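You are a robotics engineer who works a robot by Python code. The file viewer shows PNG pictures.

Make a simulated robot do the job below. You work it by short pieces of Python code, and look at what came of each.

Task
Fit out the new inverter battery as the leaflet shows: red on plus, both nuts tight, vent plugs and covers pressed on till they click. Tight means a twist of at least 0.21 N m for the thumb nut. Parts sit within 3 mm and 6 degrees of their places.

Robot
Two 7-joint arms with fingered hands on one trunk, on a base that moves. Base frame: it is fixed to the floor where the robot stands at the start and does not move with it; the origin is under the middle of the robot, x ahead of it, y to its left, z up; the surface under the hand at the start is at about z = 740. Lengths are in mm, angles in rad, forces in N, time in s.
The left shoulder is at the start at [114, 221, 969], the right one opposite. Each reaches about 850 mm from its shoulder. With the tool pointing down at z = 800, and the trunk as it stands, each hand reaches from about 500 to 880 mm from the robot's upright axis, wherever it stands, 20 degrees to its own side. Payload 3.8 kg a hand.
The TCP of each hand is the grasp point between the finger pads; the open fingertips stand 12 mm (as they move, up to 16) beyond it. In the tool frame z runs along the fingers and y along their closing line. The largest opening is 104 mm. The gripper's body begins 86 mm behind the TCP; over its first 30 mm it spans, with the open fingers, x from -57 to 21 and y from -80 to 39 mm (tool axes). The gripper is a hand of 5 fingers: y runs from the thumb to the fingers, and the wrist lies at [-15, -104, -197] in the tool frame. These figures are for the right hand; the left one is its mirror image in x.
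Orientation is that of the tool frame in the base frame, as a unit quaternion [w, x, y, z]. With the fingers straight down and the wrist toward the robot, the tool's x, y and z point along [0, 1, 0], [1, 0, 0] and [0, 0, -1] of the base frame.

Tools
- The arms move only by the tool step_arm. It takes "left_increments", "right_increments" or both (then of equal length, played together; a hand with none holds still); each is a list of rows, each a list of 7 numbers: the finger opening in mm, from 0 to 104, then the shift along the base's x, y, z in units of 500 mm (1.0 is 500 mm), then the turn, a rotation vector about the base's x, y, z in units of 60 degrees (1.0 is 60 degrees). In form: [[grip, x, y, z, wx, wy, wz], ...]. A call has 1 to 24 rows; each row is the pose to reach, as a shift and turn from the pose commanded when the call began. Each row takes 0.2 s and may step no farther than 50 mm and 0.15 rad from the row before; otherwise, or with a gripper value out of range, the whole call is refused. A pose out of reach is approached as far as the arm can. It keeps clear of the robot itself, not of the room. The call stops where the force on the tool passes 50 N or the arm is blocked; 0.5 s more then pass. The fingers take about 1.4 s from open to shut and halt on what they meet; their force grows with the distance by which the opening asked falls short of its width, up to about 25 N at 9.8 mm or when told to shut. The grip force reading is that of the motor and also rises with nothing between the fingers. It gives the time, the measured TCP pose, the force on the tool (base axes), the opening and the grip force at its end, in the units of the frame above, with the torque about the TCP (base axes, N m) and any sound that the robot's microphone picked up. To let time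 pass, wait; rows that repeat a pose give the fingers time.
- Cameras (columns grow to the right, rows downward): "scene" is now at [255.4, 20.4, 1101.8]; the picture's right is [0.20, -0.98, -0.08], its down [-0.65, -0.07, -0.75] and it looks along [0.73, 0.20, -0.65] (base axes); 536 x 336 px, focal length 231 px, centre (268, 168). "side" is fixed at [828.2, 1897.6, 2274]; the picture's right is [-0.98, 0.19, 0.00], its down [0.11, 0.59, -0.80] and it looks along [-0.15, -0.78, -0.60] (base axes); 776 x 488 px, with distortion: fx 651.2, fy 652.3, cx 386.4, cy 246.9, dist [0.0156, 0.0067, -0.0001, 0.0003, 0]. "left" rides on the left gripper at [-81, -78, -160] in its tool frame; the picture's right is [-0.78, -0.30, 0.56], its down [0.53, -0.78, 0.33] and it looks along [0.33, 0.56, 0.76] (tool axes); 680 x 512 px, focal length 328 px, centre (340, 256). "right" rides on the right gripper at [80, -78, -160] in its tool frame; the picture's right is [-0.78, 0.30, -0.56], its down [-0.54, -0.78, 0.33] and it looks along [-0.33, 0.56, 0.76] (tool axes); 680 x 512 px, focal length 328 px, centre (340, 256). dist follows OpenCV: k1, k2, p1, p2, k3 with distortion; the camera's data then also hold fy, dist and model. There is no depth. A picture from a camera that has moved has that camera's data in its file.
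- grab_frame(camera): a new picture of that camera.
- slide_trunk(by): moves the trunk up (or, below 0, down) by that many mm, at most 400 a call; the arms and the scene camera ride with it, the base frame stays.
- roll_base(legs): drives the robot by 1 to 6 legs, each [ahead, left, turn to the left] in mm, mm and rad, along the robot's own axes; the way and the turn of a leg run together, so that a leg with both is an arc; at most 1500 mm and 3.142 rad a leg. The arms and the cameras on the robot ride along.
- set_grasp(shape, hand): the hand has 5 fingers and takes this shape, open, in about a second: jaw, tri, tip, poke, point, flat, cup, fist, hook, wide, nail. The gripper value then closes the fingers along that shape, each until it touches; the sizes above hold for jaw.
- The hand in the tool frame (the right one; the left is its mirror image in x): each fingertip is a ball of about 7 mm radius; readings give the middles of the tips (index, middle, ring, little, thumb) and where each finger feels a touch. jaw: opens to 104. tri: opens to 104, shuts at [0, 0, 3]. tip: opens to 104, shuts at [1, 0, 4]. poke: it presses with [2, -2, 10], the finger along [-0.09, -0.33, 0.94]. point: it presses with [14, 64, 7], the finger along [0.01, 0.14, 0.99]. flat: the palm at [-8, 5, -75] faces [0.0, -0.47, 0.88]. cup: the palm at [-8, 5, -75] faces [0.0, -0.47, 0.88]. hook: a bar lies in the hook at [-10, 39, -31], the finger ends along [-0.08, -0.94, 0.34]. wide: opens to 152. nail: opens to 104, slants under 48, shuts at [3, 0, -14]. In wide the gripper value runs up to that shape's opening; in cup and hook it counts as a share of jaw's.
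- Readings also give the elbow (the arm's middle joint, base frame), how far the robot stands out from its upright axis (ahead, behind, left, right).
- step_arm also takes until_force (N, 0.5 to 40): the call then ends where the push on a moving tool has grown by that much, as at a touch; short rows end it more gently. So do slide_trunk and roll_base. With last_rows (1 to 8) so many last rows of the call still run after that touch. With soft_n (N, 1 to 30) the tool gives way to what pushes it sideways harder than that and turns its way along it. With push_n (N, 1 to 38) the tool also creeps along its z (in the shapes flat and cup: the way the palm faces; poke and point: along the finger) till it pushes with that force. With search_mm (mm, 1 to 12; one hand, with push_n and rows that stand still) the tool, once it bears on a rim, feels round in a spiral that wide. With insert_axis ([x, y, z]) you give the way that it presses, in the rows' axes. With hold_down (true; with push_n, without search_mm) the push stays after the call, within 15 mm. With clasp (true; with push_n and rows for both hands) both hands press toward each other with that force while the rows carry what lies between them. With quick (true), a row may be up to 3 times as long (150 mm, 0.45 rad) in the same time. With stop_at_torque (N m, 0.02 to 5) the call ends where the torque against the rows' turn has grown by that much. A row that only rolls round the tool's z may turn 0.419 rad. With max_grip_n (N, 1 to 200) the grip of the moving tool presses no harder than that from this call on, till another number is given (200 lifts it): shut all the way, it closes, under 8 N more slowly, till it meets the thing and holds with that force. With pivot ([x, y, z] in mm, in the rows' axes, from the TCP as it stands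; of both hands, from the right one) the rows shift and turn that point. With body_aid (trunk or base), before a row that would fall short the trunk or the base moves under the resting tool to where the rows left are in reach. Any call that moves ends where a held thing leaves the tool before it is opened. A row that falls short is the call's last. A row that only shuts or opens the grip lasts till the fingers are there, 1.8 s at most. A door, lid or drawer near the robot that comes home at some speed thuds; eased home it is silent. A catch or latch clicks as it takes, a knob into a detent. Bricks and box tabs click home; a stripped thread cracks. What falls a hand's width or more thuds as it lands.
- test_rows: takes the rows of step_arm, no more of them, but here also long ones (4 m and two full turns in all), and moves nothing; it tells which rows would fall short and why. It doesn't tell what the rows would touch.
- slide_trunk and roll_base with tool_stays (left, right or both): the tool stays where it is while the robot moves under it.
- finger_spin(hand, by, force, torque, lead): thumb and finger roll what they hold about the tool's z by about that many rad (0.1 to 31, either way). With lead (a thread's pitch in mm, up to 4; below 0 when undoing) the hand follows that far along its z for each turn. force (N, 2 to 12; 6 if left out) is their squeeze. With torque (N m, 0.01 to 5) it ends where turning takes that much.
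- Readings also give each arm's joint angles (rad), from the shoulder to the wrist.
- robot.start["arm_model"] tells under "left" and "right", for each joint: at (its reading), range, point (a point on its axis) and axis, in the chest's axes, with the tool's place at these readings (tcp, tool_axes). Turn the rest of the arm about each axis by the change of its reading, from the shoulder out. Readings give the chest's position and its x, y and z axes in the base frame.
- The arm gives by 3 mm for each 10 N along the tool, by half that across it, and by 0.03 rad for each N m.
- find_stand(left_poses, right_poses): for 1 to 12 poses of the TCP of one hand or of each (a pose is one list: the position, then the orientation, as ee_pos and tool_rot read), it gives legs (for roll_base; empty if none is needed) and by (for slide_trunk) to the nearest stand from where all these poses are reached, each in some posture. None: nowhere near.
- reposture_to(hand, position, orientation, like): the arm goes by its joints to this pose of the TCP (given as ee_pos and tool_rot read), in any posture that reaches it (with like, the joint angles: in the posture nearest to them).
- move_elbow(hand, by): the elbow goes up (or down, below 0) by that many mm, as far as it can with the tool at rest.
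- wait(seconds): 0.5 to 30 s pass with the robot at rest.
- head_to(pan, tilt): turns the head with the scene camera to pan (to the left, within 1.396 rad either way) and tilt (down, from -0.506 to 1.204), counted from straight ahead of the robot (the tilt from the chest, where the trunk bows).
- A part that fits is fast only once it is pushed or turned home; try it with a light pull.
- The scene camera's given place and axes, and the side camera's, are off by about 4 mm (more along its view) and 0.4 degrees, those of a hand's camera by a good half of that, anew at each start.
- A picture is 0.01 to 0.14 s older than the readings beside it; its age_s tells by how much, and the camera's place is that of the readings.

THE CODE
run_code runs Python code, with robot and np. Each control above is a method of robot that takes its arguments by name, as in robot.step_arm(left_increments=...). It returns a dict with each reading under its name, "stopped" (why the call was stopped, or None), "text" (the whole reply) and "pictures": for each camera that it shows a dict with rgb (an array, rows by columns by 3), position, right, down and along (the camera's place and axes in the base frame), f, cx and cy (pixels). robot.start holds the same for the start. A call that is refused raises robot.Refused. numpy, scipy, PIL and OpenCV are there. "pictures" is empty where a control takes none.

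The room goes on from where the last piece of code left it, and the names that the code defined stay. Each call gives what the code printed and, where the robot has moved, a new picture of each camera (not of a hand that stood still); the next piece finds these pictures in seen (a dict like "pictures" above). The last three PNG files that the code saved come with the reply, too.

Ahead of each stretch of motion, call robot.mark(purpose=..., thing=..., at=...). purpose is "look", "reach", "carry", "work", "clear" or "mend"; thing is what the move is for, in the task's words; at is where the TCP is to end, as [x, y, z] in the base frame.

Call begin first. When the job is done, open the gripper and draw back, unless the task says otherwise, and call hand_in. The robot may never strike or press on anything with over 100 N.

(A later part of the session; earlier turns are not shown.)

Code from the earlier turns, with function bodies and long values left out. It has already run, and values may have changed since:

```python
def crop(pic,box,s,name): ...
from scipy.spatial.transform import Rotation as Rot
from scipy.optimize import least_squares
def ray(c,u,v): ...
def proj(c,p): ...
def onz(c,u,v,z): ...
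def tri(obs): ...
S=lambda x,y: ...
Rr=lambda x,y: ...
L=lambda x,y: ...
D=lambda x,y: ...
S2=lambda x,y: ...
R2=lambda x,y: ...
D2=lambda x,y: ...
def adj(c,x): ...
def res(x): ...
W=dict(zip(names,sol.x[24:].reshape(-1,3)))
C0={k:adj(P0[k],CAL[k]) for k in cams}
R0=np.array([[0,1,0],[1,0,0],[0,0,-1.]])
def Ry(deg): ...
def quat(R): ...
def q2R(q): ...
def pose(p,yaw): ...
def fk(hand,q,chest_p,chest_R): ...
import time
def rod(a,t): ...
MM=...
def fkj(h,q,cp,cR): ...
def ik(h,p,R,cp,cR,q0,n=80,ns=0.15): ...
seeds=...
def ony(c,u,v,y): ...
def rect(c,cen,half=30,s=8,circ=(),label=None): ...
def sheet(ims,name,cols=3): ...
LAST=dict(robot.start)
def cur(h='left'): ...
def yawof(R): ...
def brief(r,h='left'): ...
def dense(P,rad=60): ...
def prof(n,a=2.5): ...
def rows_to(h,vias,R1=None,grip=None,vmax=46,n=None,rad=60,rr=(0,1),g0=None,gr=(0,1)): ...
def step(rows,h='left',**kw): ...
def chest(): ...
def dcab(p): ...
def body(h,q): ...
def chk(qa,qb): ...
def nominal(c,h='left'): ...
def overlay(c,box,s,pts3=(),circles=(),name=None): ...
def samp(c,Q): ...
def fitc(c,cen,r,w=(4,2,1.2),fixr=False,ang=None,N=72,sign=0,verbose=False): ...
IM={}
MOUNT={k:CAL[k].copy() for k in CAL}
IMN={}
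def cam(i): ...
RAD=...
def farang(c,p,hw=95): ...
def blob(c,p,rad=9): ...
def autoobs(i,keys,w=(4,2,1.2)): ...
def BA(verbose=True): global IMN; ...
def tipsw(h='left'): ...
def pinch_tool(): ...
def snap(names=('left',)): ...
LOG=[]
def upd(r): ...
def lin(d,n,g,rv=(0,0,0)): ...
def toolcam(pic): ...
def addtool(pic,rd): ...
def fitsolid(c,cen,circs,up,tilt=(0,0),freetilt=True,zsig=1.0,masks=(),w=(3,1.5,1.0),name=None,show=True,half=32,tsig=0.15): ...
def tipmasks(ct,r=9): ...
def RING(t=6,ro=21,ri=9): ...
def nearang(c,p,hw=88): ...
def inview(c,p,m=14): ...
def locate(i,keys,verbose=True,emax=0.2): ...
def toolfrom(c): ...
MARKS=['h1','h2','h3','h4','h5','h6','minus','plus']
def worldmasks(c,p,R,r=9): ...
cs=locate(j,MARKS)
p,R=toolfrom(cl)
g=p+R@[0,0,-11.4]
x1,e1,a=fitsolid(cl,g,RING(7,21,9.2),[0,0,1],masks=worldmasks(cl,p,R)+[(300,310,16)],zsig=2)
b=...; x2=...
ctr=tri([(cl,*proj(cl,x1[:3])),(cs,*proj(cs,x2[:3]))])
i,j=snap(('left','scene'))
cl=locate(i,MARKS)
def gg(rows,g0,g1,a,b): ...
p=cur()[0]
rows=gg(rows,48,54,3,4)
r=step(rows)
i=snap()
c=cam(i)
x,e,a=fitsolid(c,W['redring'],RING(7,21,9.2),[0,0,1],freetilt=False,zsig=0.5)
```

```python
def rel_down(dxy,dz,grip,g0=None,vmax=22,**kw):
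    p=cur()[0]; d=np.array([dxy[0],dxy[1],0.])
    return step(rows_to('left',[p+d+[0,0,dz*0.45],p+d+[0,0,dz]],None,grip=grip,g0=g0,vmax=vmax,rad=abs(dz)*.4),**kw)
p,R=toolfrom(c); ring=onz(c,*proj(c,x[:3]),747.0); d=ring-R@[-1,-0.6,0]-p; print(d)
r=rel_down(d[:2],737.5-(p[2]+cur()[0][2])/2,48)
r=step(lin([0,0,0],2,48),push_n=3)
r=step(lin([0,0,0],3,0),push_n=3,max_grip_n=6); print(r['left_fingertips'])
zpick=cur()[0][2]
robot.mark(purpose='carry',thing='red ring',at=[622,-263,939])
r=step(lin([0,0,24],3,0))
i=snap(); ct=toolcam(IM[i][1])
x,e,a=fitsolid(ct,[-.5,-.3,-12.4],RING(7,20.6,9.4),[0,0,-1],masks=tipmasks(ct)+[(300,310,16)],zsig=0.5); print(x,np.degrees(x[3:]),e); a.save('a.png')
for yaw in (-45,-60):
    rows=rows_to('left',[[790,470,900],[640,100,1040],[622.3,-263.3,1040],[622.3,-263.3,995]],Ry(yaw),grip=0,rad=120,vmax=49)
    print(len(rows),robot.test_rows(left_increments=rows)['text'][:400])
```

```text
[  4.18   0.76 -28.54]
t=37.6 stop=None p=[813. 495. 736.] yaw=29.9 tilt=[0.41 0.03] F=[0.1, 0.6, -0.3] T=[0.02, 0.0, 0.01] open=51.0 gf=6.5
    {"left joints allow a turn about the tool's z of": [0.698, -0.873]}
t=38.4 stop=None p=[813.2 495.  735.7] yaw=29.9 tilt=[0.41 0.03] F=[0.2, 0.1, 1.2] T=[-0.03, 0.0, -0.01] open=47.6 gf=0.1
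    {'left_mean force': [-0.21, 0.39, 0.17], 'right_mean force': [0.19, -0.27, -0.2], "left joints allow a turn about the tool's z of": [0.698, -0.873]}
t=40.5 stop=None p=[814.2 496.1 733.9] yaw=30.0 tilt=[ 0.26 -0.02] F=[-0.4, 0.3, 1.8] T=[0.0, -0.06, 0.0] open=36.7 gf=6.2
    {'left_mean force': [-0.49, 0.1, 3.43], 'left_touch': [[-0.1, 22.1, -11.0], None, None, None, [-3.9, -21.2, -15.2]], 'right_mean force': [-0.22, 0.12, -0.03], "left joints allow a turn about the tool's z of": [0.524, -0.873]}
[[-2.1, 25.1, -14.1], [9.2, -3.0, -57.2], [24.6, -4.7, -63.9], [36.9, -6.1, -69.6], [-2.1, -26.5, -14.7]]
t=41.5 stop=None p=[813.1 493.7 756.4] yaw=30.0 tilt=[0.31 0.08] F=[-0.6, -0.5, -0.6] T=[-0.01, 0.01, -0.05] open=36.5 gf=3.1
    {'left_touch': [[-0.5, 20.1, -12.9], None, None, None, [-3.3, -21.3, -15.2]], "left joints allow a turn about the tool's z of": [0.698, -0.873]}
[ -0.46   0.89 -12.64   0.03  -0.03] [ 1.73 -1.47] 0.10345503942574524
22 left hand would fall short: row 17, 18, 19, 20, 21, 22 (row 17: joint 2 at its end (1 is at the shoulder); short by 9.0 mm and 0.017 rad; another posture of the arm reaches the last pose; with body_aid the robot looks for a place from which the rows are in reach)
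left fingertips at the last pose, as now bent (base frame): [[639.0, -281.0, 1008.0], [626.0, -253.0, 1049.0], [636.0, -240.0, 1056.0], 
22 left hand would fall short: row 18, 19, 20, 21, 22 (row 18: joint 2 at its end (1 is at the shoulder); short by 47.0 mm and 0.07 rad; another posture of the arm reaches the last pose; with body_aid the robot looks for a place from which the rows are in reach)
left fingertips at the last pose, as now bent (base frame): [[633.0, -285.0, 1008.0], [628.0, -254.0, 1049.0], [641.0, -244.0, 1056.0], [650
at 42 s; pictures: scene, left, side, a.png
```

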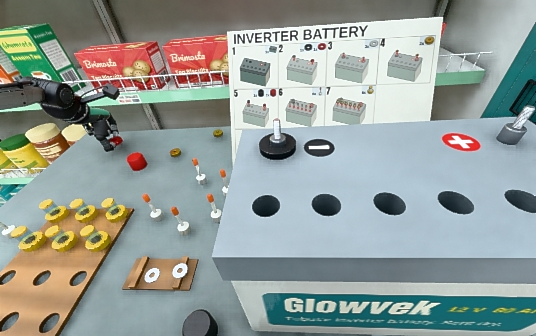

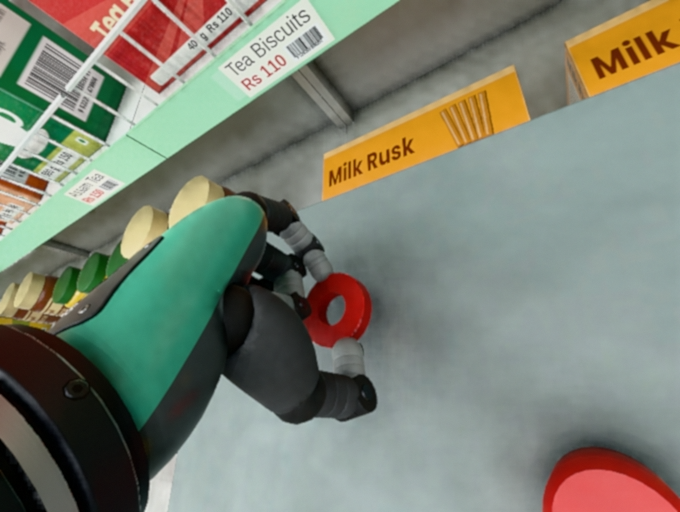

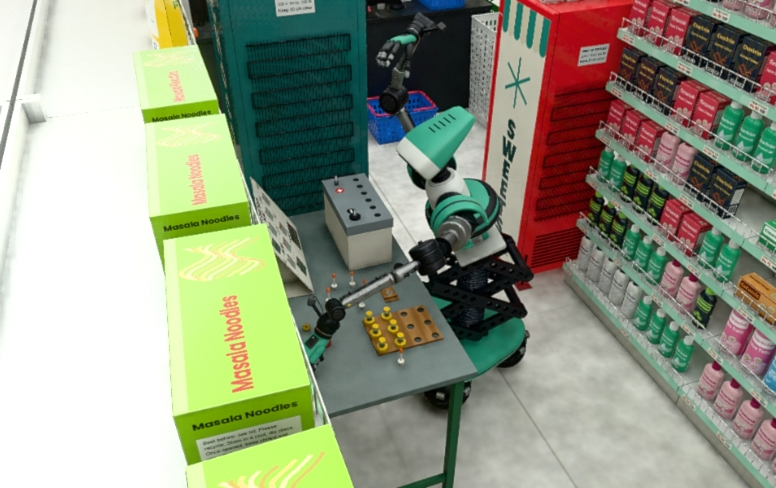

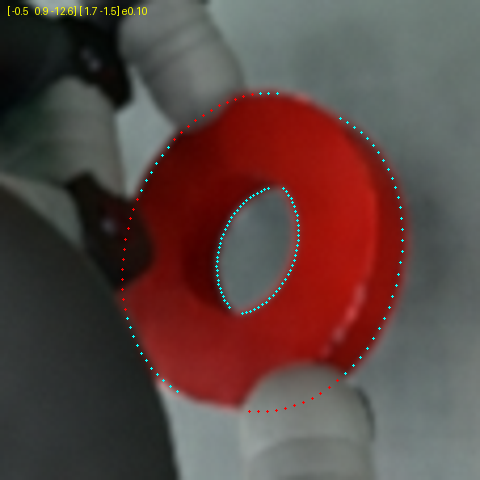

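```python
r=step(rows_to('left',[[800,480,900],[600,300,1040]],Ry(-10),grip=0,rad=120)); ql=np.array(r['left_joint angles']); print(ql,r['left_elbow'])
cp,cR=chest()
def lbody(q):
    t,R,Ps,_=fkj('left',q,cp,cR); return t,R,Ps
qT,e,J=ik('left',np.array([622.3,-263.3,1030]),Ry(-45),cp,cR,seeds[2]); print(qT,e,J[3])
for s_ in np.linspace(0,1,9):
    t,R,Ps=lbody(ql+(qT-ql)*s_); print(round(s_,2),t.round(),R[:,2],'elb',Ps[3].round(),'wr',Ps[5].round())
```

```text
t=44.6 stop=None p=[ 600.2  300.3 1038.7] yaw=-10.1 tilt=[0.01 0.16] F=[0.0, 0.1, -0.6] T=[0.03, 0.02, -0.02] open=35.5 gf=2.9
    {'left_touch': [[-0.6, 20.1, -12.4], None, None, None, [-3.6, -21.3, -14.6]], "left joints allow a turn about the tool's z of": [1.571, -2.094]}
[ 0.41  1.72  0.69  1.82  1.81 -1.58  0.2 ] [257.0, 414.7, 1030.4]
[ 2.34  0.05 -1.23  1.38  1.52 -1.45  0.63] 3.1477794826983904e-13 [ 502.81  115.44 1090.65]
0.0 [ 600.  301. 1040.] [-0. -0. -1.] elb [ 256.  415. 1032.] wr [ 501.  335. 1237.]
0.12 [ 615.  325. 1008.] [ 0.02 -0.25 -0.97] elb [262. 422. 972.] wr [ 508.  397. 1190.]
0.25 [647. 304. 979.] [ 0.02 -0.46 -0.89] elb [296. 413. 921.] wr [ 541.  416. 1140.]
0.38 [688. 240. 967.] [-0.04 -0.6  -0.8 ] elb [349. 388. 891.] wr [ 596.  386. 1110.]
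0.5 [719. 142. 980.] [-0.14 -0.64 -0.76] elb [411. 350. 889.] wr [ 651.  310. 1111.]
0.62 [ 725.   27. 1008.] [-0.23 -0.58 -0.78] elb [468. 301. 916.] wr [ 684.  200. 1144.]
0.75 [ 702.  -90. 1034.] [-0.25 -0.44 -0.86] elb [506. 243. 967.] wr [ 677.   70. 1189.]
0.88 [ 661. -191. 1043.] [-0.18 -0.24 -0.95] elb [ 519.  180. 1029.] wr [ 630.  -62. 1223.]
1.0 [ 622. -263. 1030.] [ 0.  0. -1.] elb [ 503.  115. 1091.] wr [ 559. -179. 1227.]
at 45 s; pictures: scene, left, side
```

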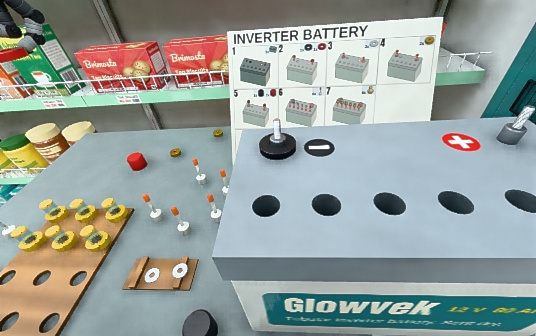

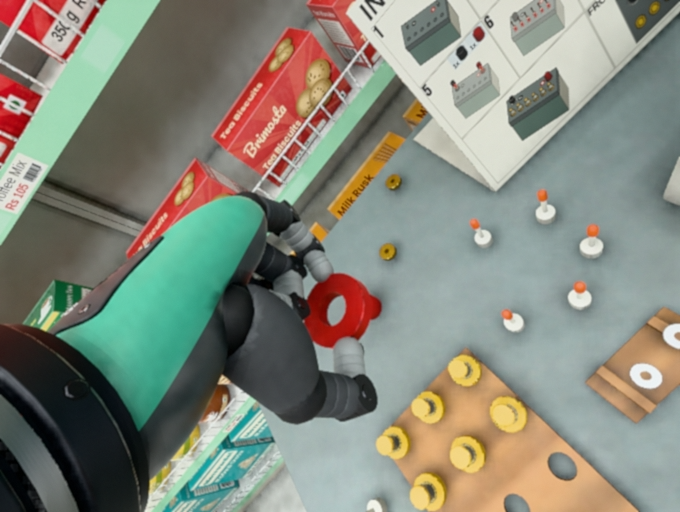

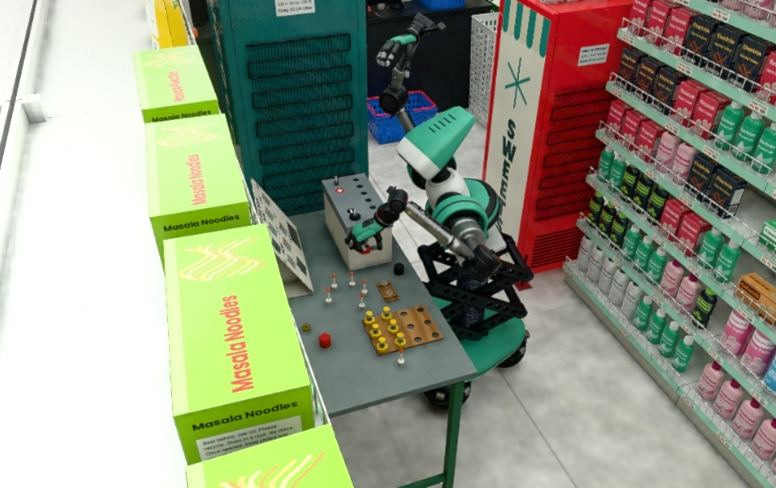

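```python
pT=np.array([622.3,-263.3,1008]); qT,e,J=ik('left',pT,Ry(-45),cp,cR,qT); 
r=upd(robot.reposture_to(hand='left',position=list(map(float,pT)),orientation=list(map(float,quat(Ry(-45)))),like=list(map(float,qT)))); brief(r); print(r['left_joint angles'],r['left_elbow'])
i,j=snap(('left','scene'))
cl=locate(i,MARKS); cs=locate(j,MARKS[:4]+MARKS[6:]); p,R=toolfrom(cl); print('tcp',p,cur()[0])
g=p+R@[-.5,0.9,-12.6]
x1,e1,a=fitsolid(cl,g,RING(7,20.6,9.4),[0,0,1],masks=worldmasks(cl,p,R)+[(300,310,16)],zsig=0.5)
print(x1,np.degrees(x1[3:]),R.T@(x1[:3]-p)); a.save('a.png')
```

```text
Traceback (most recent call last):
  File "code34", line 3, in <module>
    r=upd(robot.reposture_to(hand='left',position=list(map(float,pT)),orientation=list(map(float,quat(Ry(-45)))),like=list(map(float,qT)))); brief(r); print(r['left_joint angles'],r['left_elbow'])
          ~~~~~~~~~~~~~~~~~~^^^^^^^^^^^^^^^^^^^^^^^^^^^^^^^^^^^^^^^^^^^^^^^^^^^^^^^^^^^^^^^^^^^^^^^^^^^^^^^^^^^^^^^^^^^^^^^^^^^^^^^^^^^^^^
Refused: it found no way there; nothing moved
at 45 s; pictures: scene, side
```

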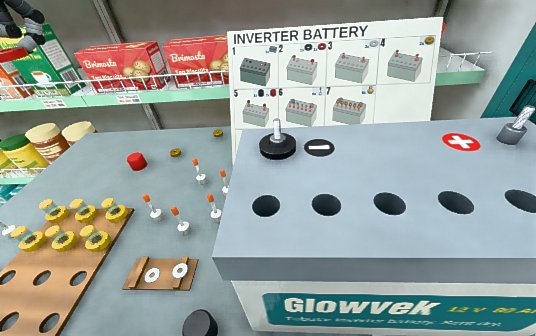

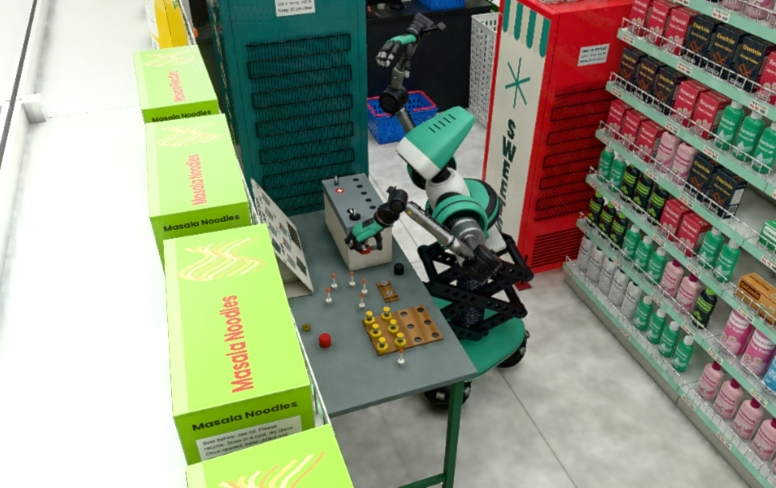

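```python
done=False
for pT,yw in (([622,-200,1100],-42),([620,-60,1100],-35),([620,80,1100],-25),([610,200,1080],-18)):
    pT=np.array(pT,float); qT,e,J=ik('left',pT,Ry(yw),cp,cR,seeds[2])
    path=[lbody(ql+(qT-ql)*s_) for s_ in np.linspace(0,1,11)]
    print(pT,qT,round(e,1),'min tcp z',min(a[0][2] for a in path).round(),'max x',max(a[0][0] for a in path).round(),'min elbow z',min(a[2][3][2] for a in path).round())
    try:
        r=upd(robot.reposture_to(hand='left',position=list(map(float,pT)),orientation=list(map(float,quat(Ry(yw)))),like=list(map(float,qT)))); brief(r); print(r['left_joint angles'],r['left_elbow']); done=True; break
    except robot.Refused as ex: print(ex)
if done:
    rows=rows_to('left',[[622.3,-263.3,1060],[622.3,-263.3,1000]],Ry(-45),grip=0,rad=60)
    print(len(rows),robot.test_rows(left_increments=rows)['text'][:400])
```

```text
[ 622. -200. 1100.] [ 2.44  0.16 -1.16  1.36  1.62 -1.58  0.58] 0.0 min tcp z 993.0 max x 709.0 min elbow z 902.0
it found no way there; nothing moved
[ 620.  -60. 1100.] [ 2.43  0.57 -1.15  1.65  1.71 -1.65  0.6 ] 0.0 min tcp z 1008.0 max x 662.0 min elbow z 930.0
it found no way there; nothing moved
[ 620.   80. 1100.] [ 2.43  0.91 -1.13  1.76  1.74 -1.73  0.52] 0.0 min tcp z 1019.0 max x 633.0 min elbow z 954.0
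it found no way there; nothing moved
[ 610.  200. 1080.] [ 2.34  1.2  -1.05  1.8   1.72 -1.78  0.37] 0.0 min tcp z 1025.0 max x 612.0 min elbow z 974.0
it found no way there; nothing moved
at 45 s; pictures: scene, side
```

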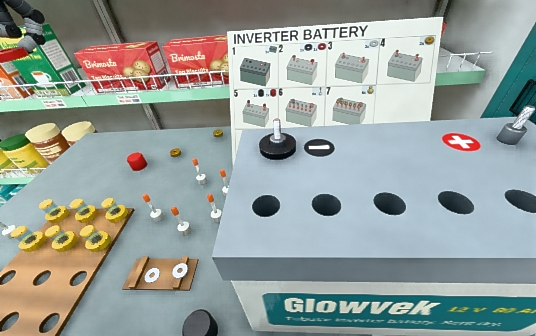

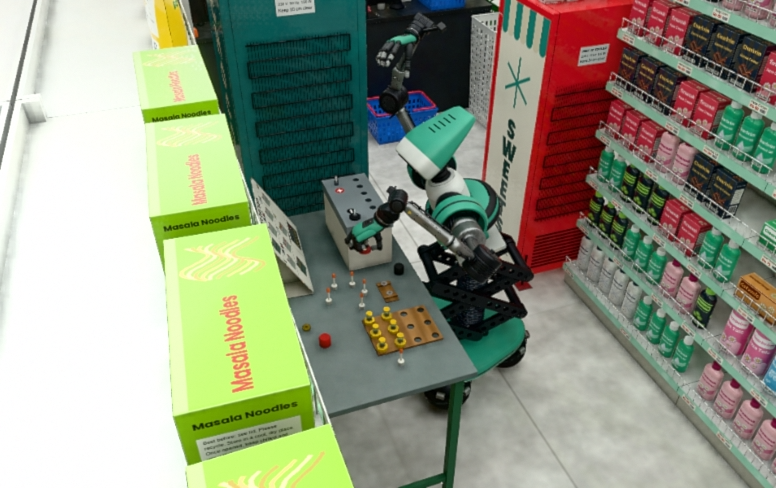

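```python
def selfmotion(p,R,q,sgn,n=200,every=12):
    q=q.copy(); prev=None; out=[]
    for it in range(n):
        t,Rt,Ps,J=fkj('left',q,cp,cR); nv=np.linalg.svd(J)[2][-1]
        if prev is None: nv=nv*np.sign((fkj('left',q+1e-3*nv,cp,cR)[2][3]-Ps[3])[2])*sgn
        else: nv=nv*np.sign(nv@prev)
        prev=nv; e=np.r_[p-t,300*Rot.from_matrix(R@Rt.T).as_rotvec()]
        q=q+0.025*nv+np.linalg.pinv(J)@e
        rg=MM['left']['rg']
        if it%every==0: print(q,Ps[3].round())
        if np.any(q<rg[:,0]) or np.any(q>rg[:,1]): print('limit',q,Ps[3].round()); break
    return q
t,R,_=lbody(ql); selfmotion(t,R,ql,-1,every=8)
def sim(q,P,Rs):
    q=q.copy()
    for p,R in zip(P,Rs):
        for it in range(6):
            t,Rt,Ps,J=fkj('left',q,cp,cR); e=np.r_[p-t,300*Rot.from_matrix(R@Rt.T).as_rotvec()]
            q=np.clip(q+J.T@np.linalg.solve(J@J.T+50*np.eye(6),e),MM['left']['rg'][:,0],MM['left']['rg'][:,1])
    return q,np.linalg.norm(e),Ps[3]
def simpath(q,vias,yaw1,rad=120,n=40):
    t,R,_=lbody(q); D=dense([t]+list(vias),rad); s=np.r_[0,np.cumsum(np.linalg.norm(np.diff(D,axis=0),axis=1))]; f=np.linspace(0,1,n)
    P=np.stack([np.interp(f*s[-1],s,D[:,i]) for i in range(3)],1); y0=yawof(R)
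    return sim(q,P,[Ry(y0+(yaw1-y0)*a) for a in f])
qs=[l for l in LOG if 'left_joint angles' in l]
print('model check', simpath(np.array(qs[4]['left_joint angles']),[[657,430,960],[610,150,1030],[583.4,-26,995]],-35),'real [0.117, 2.393, 0.895, 2.105, 2.192, -0.923, 0.49]')
```

```text
[ 0.39  1.72  0.71  1.82  1.81 -1.59  0.2 ] [ 256.  415. 1032.]
[ 0.26  1.7   0.86  1.82  1.79 -1.61  0.21] [ 261.  416. 1027.]
[ 0.12  1.69  1.    1.82  1.77 -1.63  0.21] [ 265.  417. 1023.]
[-0.01  1.68  1.15  1.82  1.76 -1.64  0.21] [ 268.  417. 1020.]
[-0.15  1.67  1.3   1.82  1.75 -1.65  0.22] [ 271.  417. 1017.]
[-0.28  1.67  1.44  1.82  1.73 -1.67  0.22] [ 273.  417. 1014.]
[-0.42  1.67  1.59  1.82  1.72 -1.68  0.22] [ 276.  417. 1011.]
[-0.56  1.67  1.73  1.82  1.71 -1.69  0.22] [ 279.  417. 1009.]
[-0.69  1.67  1.88  1.82  1.7  -1.7   0.22] [ 281.  417. 1006.]
[-0.83  1.68  2.02  1.82  1.69 -1.72  0.23] [ 284.  417. 1003.]
[-0.96  1.69  2.17  1.82  1.68 -1.73  0.23] [ 288.  417. 1000.]
[-1.1   1.7   2.31  1.82  1.66 -1.75  0.23] [292. 416. 996.]
limit [-1.16  1.71  2.39  1.82  1.65 -1.76  0.23] [294. 416. 994.]
model check (array([ 0.14,  2.4 ,  0.87,  2.1 ,  2.22, -0.91,  0.47]), np.float64(3.8090495923847475e-11), array([ 308.57,  309.35, 1189.99])) real [0.117, 2.393, 0.895, 2.105, 2.192, -0.923, 0.49]
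at 45 s; pictures: none, as the robot has not moved
```

```python
def rv_(M):
    v=np.array([M[2,1]-M[1,2],M[0,2]-M[2,0],M[1,0]-M[0,1]])/2; return v
def sim(q,P,Rs,its=3,trace=None):
    q=q.copy(); lo,hi=MM['left']['rg'].T; emax=0
    for p,R in zip(P,Rs):
        for it in range(its):
            t,Rt,Ps,J=fkj('left',q,cp,cR); e=np.r_[p-t,300*rv_(R@Rt.T)]
            q=np.clip(q+J.T@np.linalg.solve(J@J.T+50*np.eye(6),e),lo+.02,hi-.02)
        emax=max(emax,np.linalg.norm(e))
        if trace is not None: trace.append((q.copy(),Ps[3],Ps[5]))
    return q,emax,Ps[3]
def Ry(deg):
    a=np.radians(deg);c_,s_=np.cos(a),np.sin(a); return np.array([[c_,-s_,0],[s_,c_,0],[0,0,1]])@R0
for v,yw in (([620,300,950],-10),([620,330,960],-10),([640,280,930],-10),([580,320,980],-10),([600,300,970],-30),([700,280,920],-10)):
    q1,e,el=simpath(ql,[v],yw,n=8); print(v,yw,q1,el.round())
    q2,e,el=simpath(q1,[[700,130,1020],[622,-263,1040],[622,-263,945]],-45); print('     direct',q2,round(e,1),el.round())
q1,e,el=simpath(ql,[[620,300,950]],-10,n=8); t,R,_=lbody(q1); selfmotion(t,R,q1,-1,every=10,n=100);print(); selfmotion(t,R,q1,1,every=10,n=100)
```

```text
[620, 300, 950] -10 [ 0.35  1.5   0.62  1.98  1.6  -1.51  0.22] [259. 422. 967.]
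     direct [-0.64  2.55  1.5   1.74  1.65 -1.07  0.84] 214.4 [ 455.  269. 1106.]
[620, 330, 960] -10 [ 0.37  1.5   0.63  1.89  1.61 -1.54  0.13] [259. 422. 965.]
     direct [-0.63  2.55  1.5   1.74  1.66 -1.06  0.84] 214.4 [ 454.  269. 1107.]
[640, 280, 930] -10 [ 0.28  1.59  0.56  1.99  1.61 -1.37  0.27] [262. 421. 988.]
     direct [-0.64  2.55  1.51  1.74  1.65 -1.07  0.84] 214.3 [ 455.  269. 1105.]
[580, 320, 980] -10 [ 0.44  1.41  0.72  1.98  1.6  -1.72  0.18] [259. 421. 942.]
     direct [-0.63  2.55  1.5   1.74  1.66 -1.06  0.84] 214.4 [ 454.  269. 1107.]
[600, 300, 970] -30 [ 0.37  1.52  0.65  1.87  1.84 -1.56 -0.16] [259. 422. 971.]
     direct [-0.62  2.55  1.49  1.74  1.66 -1.05  0.83] 212.9 [ 453.  269. 1109.]
[700, 280, 920] -10 [ 0.07  1.86  0.56  1.8   1.76 -1.09  0.22] [ 289.  405. 1057.]
     direct [-0.64  2.55  1.51  1.74  1.65 -1.07  0.84] 214.3 [ 455.  269. 1105.]
[ 0.37  1.5   0.6   1.98  1.6  -1.51  0.22] [259. 422. 967.]
[ 0.55  1.48  0.44  1.98  1.58 -1.54  0.22] [264. 421. 960.]
[ 0.73  1.42  0.29  1.98  1.54 -1.59  0.22] [273. 420. 948.]
[ 0.88  1.3   0.22  1.98  1.45 -1.7   0.21] [293. 414. 923.]
[ 0.97  1.15  0.21  1.98  1.34 -1.84  0.19] [320. 400. 894.]
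[ 1.04  1.    0.23  1.98  1.22 -1.97  0.14] [349. 381. 870.]
limit [ 1.06  0.96  0.24  1.98  1.18 -2.01  0.13] [357. 375. 864.]

[ 0.33  1.51  0.63  1.98  1.6  -1.51  0.22] [259. 422. 967.]
[ 0.15  1.52  0.81  1.98  1.61 -1.49  0.22] [257. 422. 971.]
[-0.03  1.53  0.98  1.98  1.62 -1.48  0.22] [255. 422. 973.]
[-0.21  1.53  1.15  1.98  1.63 -1.47  0.22] [253. 422. 975.]
[-0.39  1.53  1.33  1.98  1.63 -1.47  0.22] [252. 422. 977.]
[-0.57  1.53  1.5   1.98  1.64 -1.46  0.22] [251. 422. 979.]
[-0.74  1.53  1.68  1.98  1.64 -1.45  0.22] [250. 422. 981.]
[-0.92  1.53  1.85  1.98  1.65 -1.45  0.22] [249. 422. 982.]
[-1.1   1.53  2.03  1.98  1.65 -1.44  0.22] [248. 422. 984.]
limit [-1.16  1.53  2.08  1.98  1.66 -1.44  0.22] [248. 422. 985.]
at 45 s; pictures: none, as the robot has not moved
```

```python
cR0=np.array(robot.start['chest axes']).T; cp0=np.array([77.8,0,984.])
def setstand(x,y,h):
    global cp,cR
    Rz=Rot.from_euler('z',h,degrees=True).as_matrix(); cp=np.array([x,y,0])+Rz@cp0; cR=Rz@cR0
def feasB(p,yaws):
    best=(99,None)
    for yw in yaws:
        sh=cp+cR@[39.6,221,0.2]; wr=np.array(p,float)+Ry(yw)@[15,-104,-197]; d=np.linalg.norm(wr-sh)
        if d>603 or d<275: continue
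        q,e,_=sim(np.array([-0.2,2.2,0.9,1.7,1.9,-1.1,0.4]),[np.array(p,float)]*1,[Ry(yw)],its=1) if False else (None,None,None)
        q=np.array([-0.2,2.2,0.9,1.7,1.9,-1.1,0.4]); t,R,_=lbody(q); y0=yawof(R)
        f=np.linspace(0.15,1,7); q,e,_=sim(q,[t+(np.array(p)-t)*a for a in f],[Ry(y0+(yw-y0)*a) for a in f],its=2)
        q,e,_=sim(q,[np.array(p,float)],[Ry(yw)],its=25); t,R,_=lbody(q); e=np.linalg.norm(t-p)
        if e<best[0]: best=(e,yw)
        if e<0.5: break
    return best
TG={'+lo':([622,-263,936],[-50,-65]),'+hi':([622,-263,1015],[-50,-65]),'h6':([543,-286,1020],[-55,-70]),'h6lo':([543,-286,950],[-55,-70]),'h1':([502,-30,950],[-30,0]),'nutB':([902,217,736],[10]),'nutA':([802,300,736],[20]),'rc':([749,379,755],[25]),'w1':([495,174,738],[0,-30,60]),'w2':([507,128,745],[0,-30,60]),'bc':([439,60,755],[0,-20,20]),'p2':([530,304,770],[20,-20]),'f6':([523,511,790],[50])}
t0=time.time()
for h in (-15,-30,-45):
  for x_,y_ in ((120,-100),(110,-170),(60,-100),(60,-170),(0,-100),(0,-170),(-50,-100)):
    setstand(x_,y_,h); bad=[k for k,(p,ys) in TG.items() if feasB(p,ys)[0]>0.5]
    print(x_,y_,h,'sh',(cp+cR@[39.6,221,0.2]).round(),'fails',bad)
print(time.time()-t0); cp,cR=chest()
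```

```text
120 -100 -15 sh [288.  84. 970.] fails ['+lo', '+hi', 'h6', 'h6lo', 'h1', 'w1', 'w2', 'bc']
110 -170 -15 sh [278.  14. 970.] fails ['h1', 'w1', 'w2', 'bc']
60 -100 -15 sh [228.  84. 970.] fails ['+lo', '+hi', 'h6', 'h6lo', 'h1', 'w1', 'w2', 'bc']
60 -170 -15 sh [228.  14. 970.] fails ['h1', 'nutB', 'w2', 'bc']
0 -100 -15 sh [168.  84. 970.] fails ['+lo', '+hi', 'h6', 'h6lo', 'nutB', 'bc']
0 -170 -15 sh [168.  14. 970.] fails ['+hi', 'nutB', 'bc']
-50 -100 -15 sh [118.  84. 970.] fails ['+lo', '+hi', 'h6', 'h6lo', 'nutB', 'nutA', 'bc']
120 -100 -30 sh [330.  34. 970.] fails ['h1', 'w1', 'w2', 'bc']
110 -170 -30 sh [320. -36. 970.] fails ['h1', 'w2', 'bc']
60 -100 -30 sh [270.  34. 970.] fails ['h1', 'w1', 'w2', 'bc']
60 -170 -30 sh [270. -36. 970.] fails ['h1', 'bc']
0 -100 -30 sh [210.  34. 970.] fails ['h1', 'nutB', 'w2', 'bc']
0 -170 -30 sh [210. -36. 970.] fails ['nutB', 'bc']
-50 -100 -30 sh [160.  34. 970.] fails ['nutB', 'bc']
120 -100 -45 sh [357. -25. 970.] fails ['h1', 'w1', 'w2', 'bc']
110 -170 -45 sh [347. -95. 970.] fails ['h6lo', 'h1', 'bc']
60 -100 -45 sh [297. -25. 970.] fails ['h1', 'w2', 'bc']
60 -170 -45 sh [297. -95. 970.] fails ['h1', 'bc']
0 -100 -45 sh [237. -25. 970.] fails ['h1', 'nutB', 'bc']
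0 -170 -45 sh [237. -95. 970.] fails ['nutB', 'rc', 'bc']
-50 -100 -45 sh [187. -25. 970.] fails ['h1', 'nutB', 'bc']
1.4328181743621826
at 45 s; pictures: none, as the robot has not moved
```

```python
TG={'+lo':([622,-263,936],[-45,-60]),'+hi':([622,-263,1015],[-45,-60]),'-lo':([584,-26,950],[-20,-40]),'-hi':([584,-26,1020],[-20,-40]),'nutB':([902.5,217,734],[20]),'nutA':([802,300,736],[25]),'rc':([749,379,755],[30]),'w1':([495,174,738],[-10,-30,-50]),'w2':([507,128,742],[-20,-35,-50]),'w2hi':([507,128,1000],[-20,-35,-50])}
for h in (-25,-30,-35):
  for x_ in (45,60,75):
    for y_ in (-130,-170,-200):
      setstand(x_,y_,h); o={k:feasB(p,ys) for k,(p,ys) in TG.items()}; sh=cp+cR@[39.6,221,0.2]
      print(x_,y_,h,'sh',sh.round(),'fails',[k for k in o if o[k][0]>0.5],'dnutB',np.linalg.norm(np.array([902.5,217,734])+Ry(20)@[15,-104,-197]-sh).round(),'w2',o['w2'][1],'w1',o['w1'][1],'+',o['+hi'][1])
cp,cR=chest()
print(onz(C0['side'],535,272,0),onz(C0['side'],565,272,0),onz(C0['side'],776,440,0))
```

```text
45 -130 -25 sh [242.  22. 970.] fails ['w2hi'] dnutB 585.0 w2 -50 w1 -30 + -45
45 -170 -25 sh [242. -18. 970.] fails ['w2hi'] dnutB 598.0 w2 -35 w1 -30 + -45
45 -200 -25 sh [242. -48. 970.] fails ['nutB', 'w2hi'] dnutB 609.0 w2 -20 w1 -10 + -45
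60 -130 -25 sh [257.  22. 970.] fails ['w2hi'] dnutB 571.0 w2 -50 w1 -50 + -45
60 -170 -25 sh [257. -18. 970.] fails ['w2hi'] dnutB 584.0 w2 -35 w1 -30 + -45
60 -200 -25 sh [257. -48. 970.] fails ['w2hi'] dnutB 596.0 w2 -20 w1 -10 + -45
75 -130 -25 sh [272.  22. 970.] fails ['w2', 'w2hi'] dnutB 557.0 w2 None w1 -50 + -45
75 -170 -25 sh [272. -18. 970.] fails ['w2hi'] dnutB 570.0 w2 -50 w1 -30 + -45
75 -200 -25 sh [272. -48. 970.] fails ['w2hi'] dnutB 582.0 w2 -35 w1 -10 + -45
45 -130 -30 sh [255.   4. 970.] fails ['w2hi'] dnutB 579.0 w2 -50 w1 -30 + -45
45 -170 -30 sh [255. -36. 970.] fails ['w2hi'] dnutB 593.0 w2 -35 w1 -10 + -45
45 -200 -30 sh [255. -66. 970.] fails ['nutB', 'w2hi'] dnutB 606.0 w2 -20 w1 -10 + -45
60 -130 -30 sh [270.   4. 970.] fails ['w2hi'] dnutB 565.0 w2 -50 w1 -30 + -45
60 -170 -30 sh [270. -36. 970.] fails ['w2hi'] dnutB 579.0 w2 -35 w1 -10 + -45
60 -200 -30 sh [270. -66. 970.] fails ['-hi', 'w2hi'] dnutB 592.0 w2 -20 w1 -10 + -45
75 -130 -30 sh [285.   4. 970.] fails ['w2', 'w2hi'] dnutB 551.0 w2 None w1 -50 + -45
75 -170 -30 sh [285. -36. 970.] fails ['w2hi'] dnutB 566.0 w2 -35 w1 -30 + -45
75 -200 -30 sh [285. -66. 970.] fails ['-hi'] dnutB 579.0 w2 -20 w1 -10 + -45
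45 -130 -35 sh [266. -15. 970.] fails ['w2hi'] dnutB 575.0 w2 -50 w1 -30 + -45
45 -170 -35 sh [266. -55. 970.] fails ['-lo', '-hi'] dnutB 591.0 w2 -20 w1 -10 + -45
45 -200 -35 sh [266. -85. 970.] fails ['-lo', '-hi', 'nutB'] dnutB 604.0 w2 -20 w1 -10 + -45
60 -130 -35 sh [281. -15. 970.] fails [] dnutB 561.0 w2 -50 w1 -30 + -45
60 -170 -35 sh [281. -55. 970.] fails ['-lo', '-hi'] dnutB 577.0 w2 -35 w1 -10 + -45
60 -200 -35 sh [281. -85. 970.] fails ['-lo', '-hi'] dnutB 591.0 w2 -20 w1 -10 + -45
75 -130 -35 sh [296. -15. 970.] fails ['-hi'] dnutB 547.0 w2 -50 w1 -30 + -45
75 -170 -35 sh [296. -55. 970.] fails ['-lo', '-hi'] dnutB 564.0 w2 -35 w1 -10 + -45
75 -200 -35 sh [296. -85. 970.] fails ['-lo', '-hi'] dnutB 578.0 w2 -20 w1 -10 + -45
[-486.16 -685.64    0.  ] [-647.98 -654.98    0.  ] [-1062.08   537.16     0.  ]
at 45 s; pictures: none, as the robot has not moved
```

```python
def arc_leg(dx,dy,th):
    h=LAST['robot x, y, heading'][2]; d=np.array([[np.cos(h),np.sin(h)],[-np.sin(h),np.cos(h)]])@[dx,dy]
    if abs(th)<1e-3: return [float(d[0]),float(d[1]),0.0]
    a=np.sin(th)/th;b=(1-np.cos(th))/th; v=np.linalg.solve([[a,-b],[b,a]],d); return [float(v[0]),float(v[1]),float(th)]
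leg=arc_leg(-73,-73,np.radians(-26)); print(leg)
r=upd(robot.roll_base(legs=[leg])); brief(r); print(r['robot x, y, heading'],r['chest position'])
r=upd(robot.head_to(pan=0.66,tilt=0.25)); cp,cR=chest(); print(cp+cR@[39.6,221,0.2])
rows=rows_to('left',[[622.3,-263.3,1050],[622.3,-263.3,998]],Ry(-45),grip=0,rad=60)
print(len(rows),robot.test_rows(left_increments=rows)['text'][:400])
```

```text
[-55.003094012774476, -88.41634873638642, -0.4537856055185257]
t=47.0 stop=None p=[ 653.3  -23.8 1037.9] yaw=-36.3 tilt=[0.05 0.15] F=[1.1, -0.7, 0.8] T=[-0.01, -0.01, 0.01] open=35.5 gf=3.2
    {'left_touch': [[0.4, 20.3, -13.1], None, None, None, [-2.4, -21.0, -15.2]]}
[48.5, -162.9, -0.457] [118.9, -198.2, 983.0]
[249.06 -16.07 968.56]
9 every row is in reach
left fingertips at the last pose, as now bent (base frame): [[639.0, -282.0, 1013.0], [627.0, -255.0, 1054.0], [637.0, -242.0, 1062.0], [644.0, -232.0, 1066.0], [603.0, -245.0, 1015.0]]
at 48 s; pictures: scene, right, left, side
```

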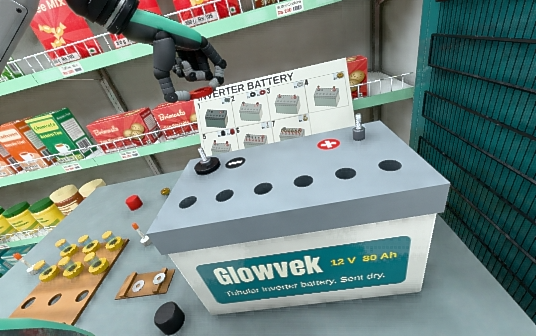

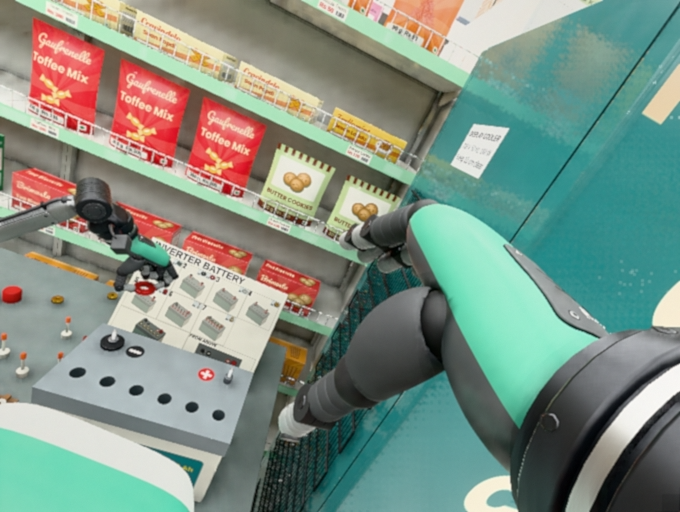

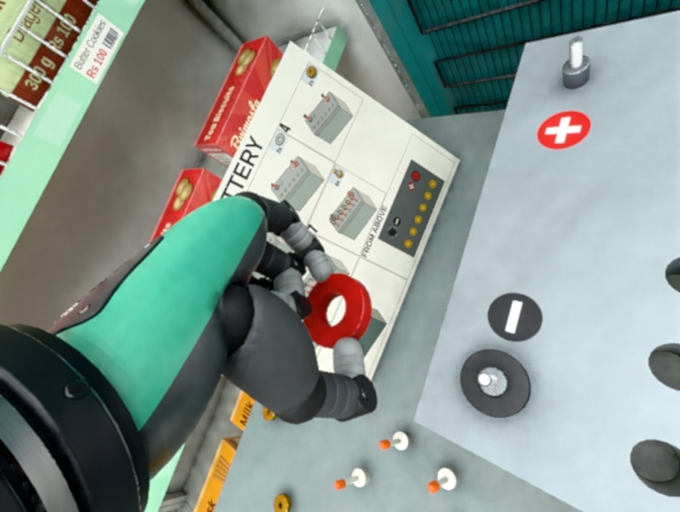

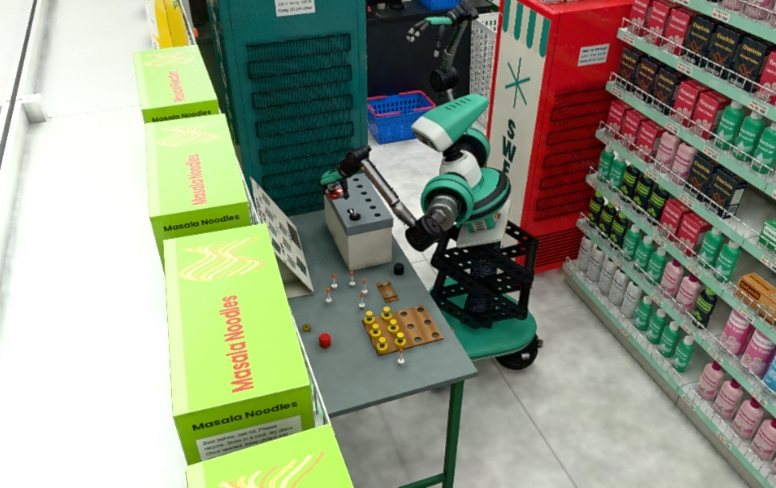

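```python
r=step(rows_to('left',[[624,-250,1030],[622.3,-263.3,996]],Ry(-45),grip=0,rad=60)); print(r['left_joint angles'],r['left_elbow'])
i,j=snap(('left','scene'))
cl=locate(i,MARKS); cs=locate(j,MARKS); p,R=toolfrom(cl); print('tcp',p,cur()[0])
g=p+R@[-.5,0.9,-12.6]
x1,e1,a=fitsolid(cl,g,RING(7,20.6,9.4),[0,0,1],masks=worldmasks(cl,p,R)+[(300,310,16)],zsig=0.5)
x2,e2,b=fitsolid(cs,g,[(0,20.6,'far',85,0),(-7,20.6,'near',85,0)],[0,0,1],masks=worldmasks(cs,p,R,9),zsig=0.3,freetilt=False)
print(x1,np.degrees(x1[3:]),R.T@(x1[:3]-p),x2); ctr=tri([(cl,*proj(cl,x1[:3])),(cs,*proj(cs,x2[:3]))]); print(ctr,R.T@(ctr[0]-p)); sheet([a,b],'a.png')
```

```text
t=50.3 stop=None p=[ 620.9 -261.4  998.5] yaw=-45.0 tilt=[0.19 0.45] F=[-0.3, -0.8, -0.3] T=[0.03, -0.03, 0.03] open=35.4 gf=6.3
    {'left_touch': [[-0.2, 20.0, -11.7], None, None, None, [-3.0, -21.9, -14.9]], "left joints allow a turn about the tool's z of": [1.92, -1.222]}
[0.014, 2.321, 0.796, 1.873, 2.033, -1.031, 0.497] [422.2, 121.6, 1162.7]
left9 ['h5', 'h6', 'plus'] rms px 0.2 corr [-0.16  1.33 -1.06] [-0.    0.02  0.04]
scene9 ['h2', 'h3', 'h4', 'h5', 'h6', 'minus', 'plus'] rms px 0.06 corr [ 0.13  0.19 -0.11] [-0.02  0.04  0.01]
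tcp [ 621.22 -261.18  997.55] [ 620.9 -261.4  998.5]
[ 621.16 -262.06 1010.23   -0.      0.04] [-0.    2.31] [ -0.73   0.5  -12.67] [ 621.71 -261.87 1010.21    0.     -0.  ]
(array([ 621.06, -261.93, 1010.4 ]), [0.1, 0.1]) [ -0.7    0.34 -12.85]
at 50 s; pictures: scene, left, side, a.png
```

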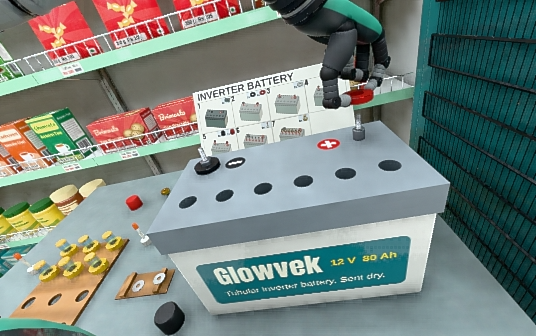

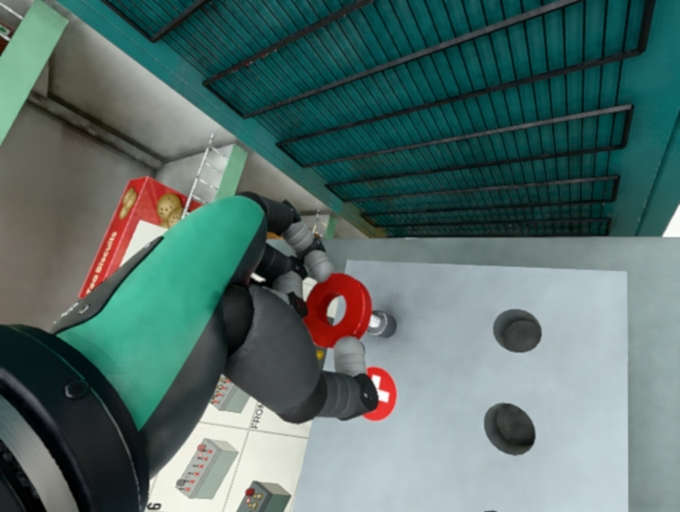

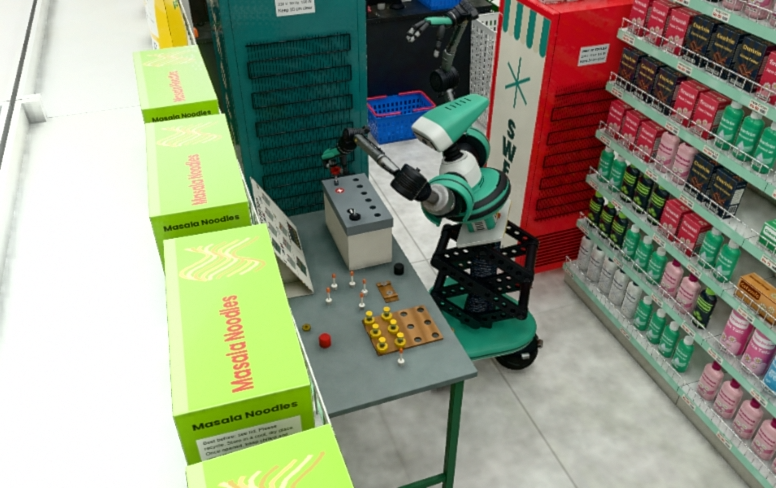

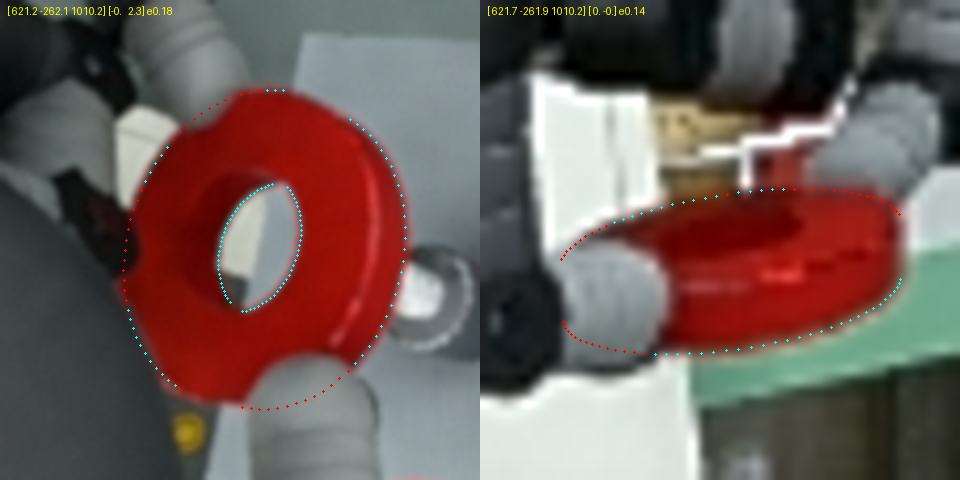

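```python
cl=locate(i,['h5','h6']); p,R=toolfrom(cl)
ce,r_,e=fitc(cl,W['pbase'],8.45,w=(3,1.5,1),fixr=True,ang=nearang(cl,W['pbase'],100),sign=1); print('post',ce,e,W['pbase'],'tcp',p)
ring=p+R@[-0.7,0.4,-9.3]; d=(ce-ring)[:2]; print(d)
assert np.linalg.norm(d)<4
r=step(rows_to('left',[cur()[0]+[d[0],d[1],-10],cur()[0]+[d[0],d[1],962-p[2]]],None,grip=0,vmax=12,rad=5))
i2=snap(); cl=locate(i2,['h5','h6']); p2,R2_=toolfrom(cl); ring=p2+R2_@[-0.7,0.4,-9.3]; d=(ce-ring)[:2]; print('now',p2,d)
d=np.clip(d,-1.5,1.5); rows=lin([0,0,940.5-p2[2]],7,0)
for row in rows: row[1]=d[0]/500; row[2]=d[1]/500
r=step(rows,until_force=2.5)
i,j=snap(('left','scene')); cl=locate(i,['h5','h6']); print(toolfrom(cl)[0])
crop(IM[i][1],(260,200,500,440),4,'a.png')
```

```text
left9 ['h5', 'h6'] rms px 0.04 corr [-0.26  1.27 -1.28] [-0.03 -0.   -0.  ]
post [ 622.39 -263.28  943.29] 0.009522093092749095 [ 622.35 -263.31  943.29] tcp [ 621.18 -261.06  997.81]
[ 1.35 -1.44]
t=51.9 stop=None p=[ 623.5 -265.6  960.4] yaw=-45.1 tilt=[0.12 0.3 ] F=[0.0, 0.0, 0.1] T=[-0.01, 0.03, 0.03] open=35.4 gf=5.3
    {'left_touch': [[-0.2, 20.6, -12.0], None, None, None, [-3.6, -21.0, -14.6]], "left joints allow a turn about the tool's z of": [1.92, -1.396]}
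left10 ['h5', 'h6'] rms px 0.05 corr [-1.22  2.19 -1.32] [-0.04 -0.02 -0.01]
now [ 624.26 -264.05  961.5 ] [-1.73  1.54]
t=53.8 stop=stopped in row 7 (left hand): the force on the tool changed by as much as was asked; the commanded pose now lies on the row's line, as far along as the tool got p=[ 623.1 -263.8  946.5] yaw=-45.1 tilt=[-0.03  0.36] F=[0.9, 0.5, 0.4] T=[-0.01, 0.07, 0.02] open=34.6 gf=6.1
    {'left_touch': [[0.3, 20.5, -13.1], [3.2, 0.3, -34.5], None, None, [-2.8, -20.7, -13.6]], "left joints allow a turn about the tool's z of": [2.094, -1.396], 'stopped in row 7 (left hand)': "the force on the tool changed by as much as was asked; the commanded pose now lies on the row's line, as far along as the tool got"}
left11 ['h5', 'h6'] rms px 0.07 corr [ 0.08  0.51 -1.45] [-0.03 -0.01 -0.04]
[ 622.85 -262.63  946.7 ]
at 54 s; pictures: scene, left, side, a.png
```

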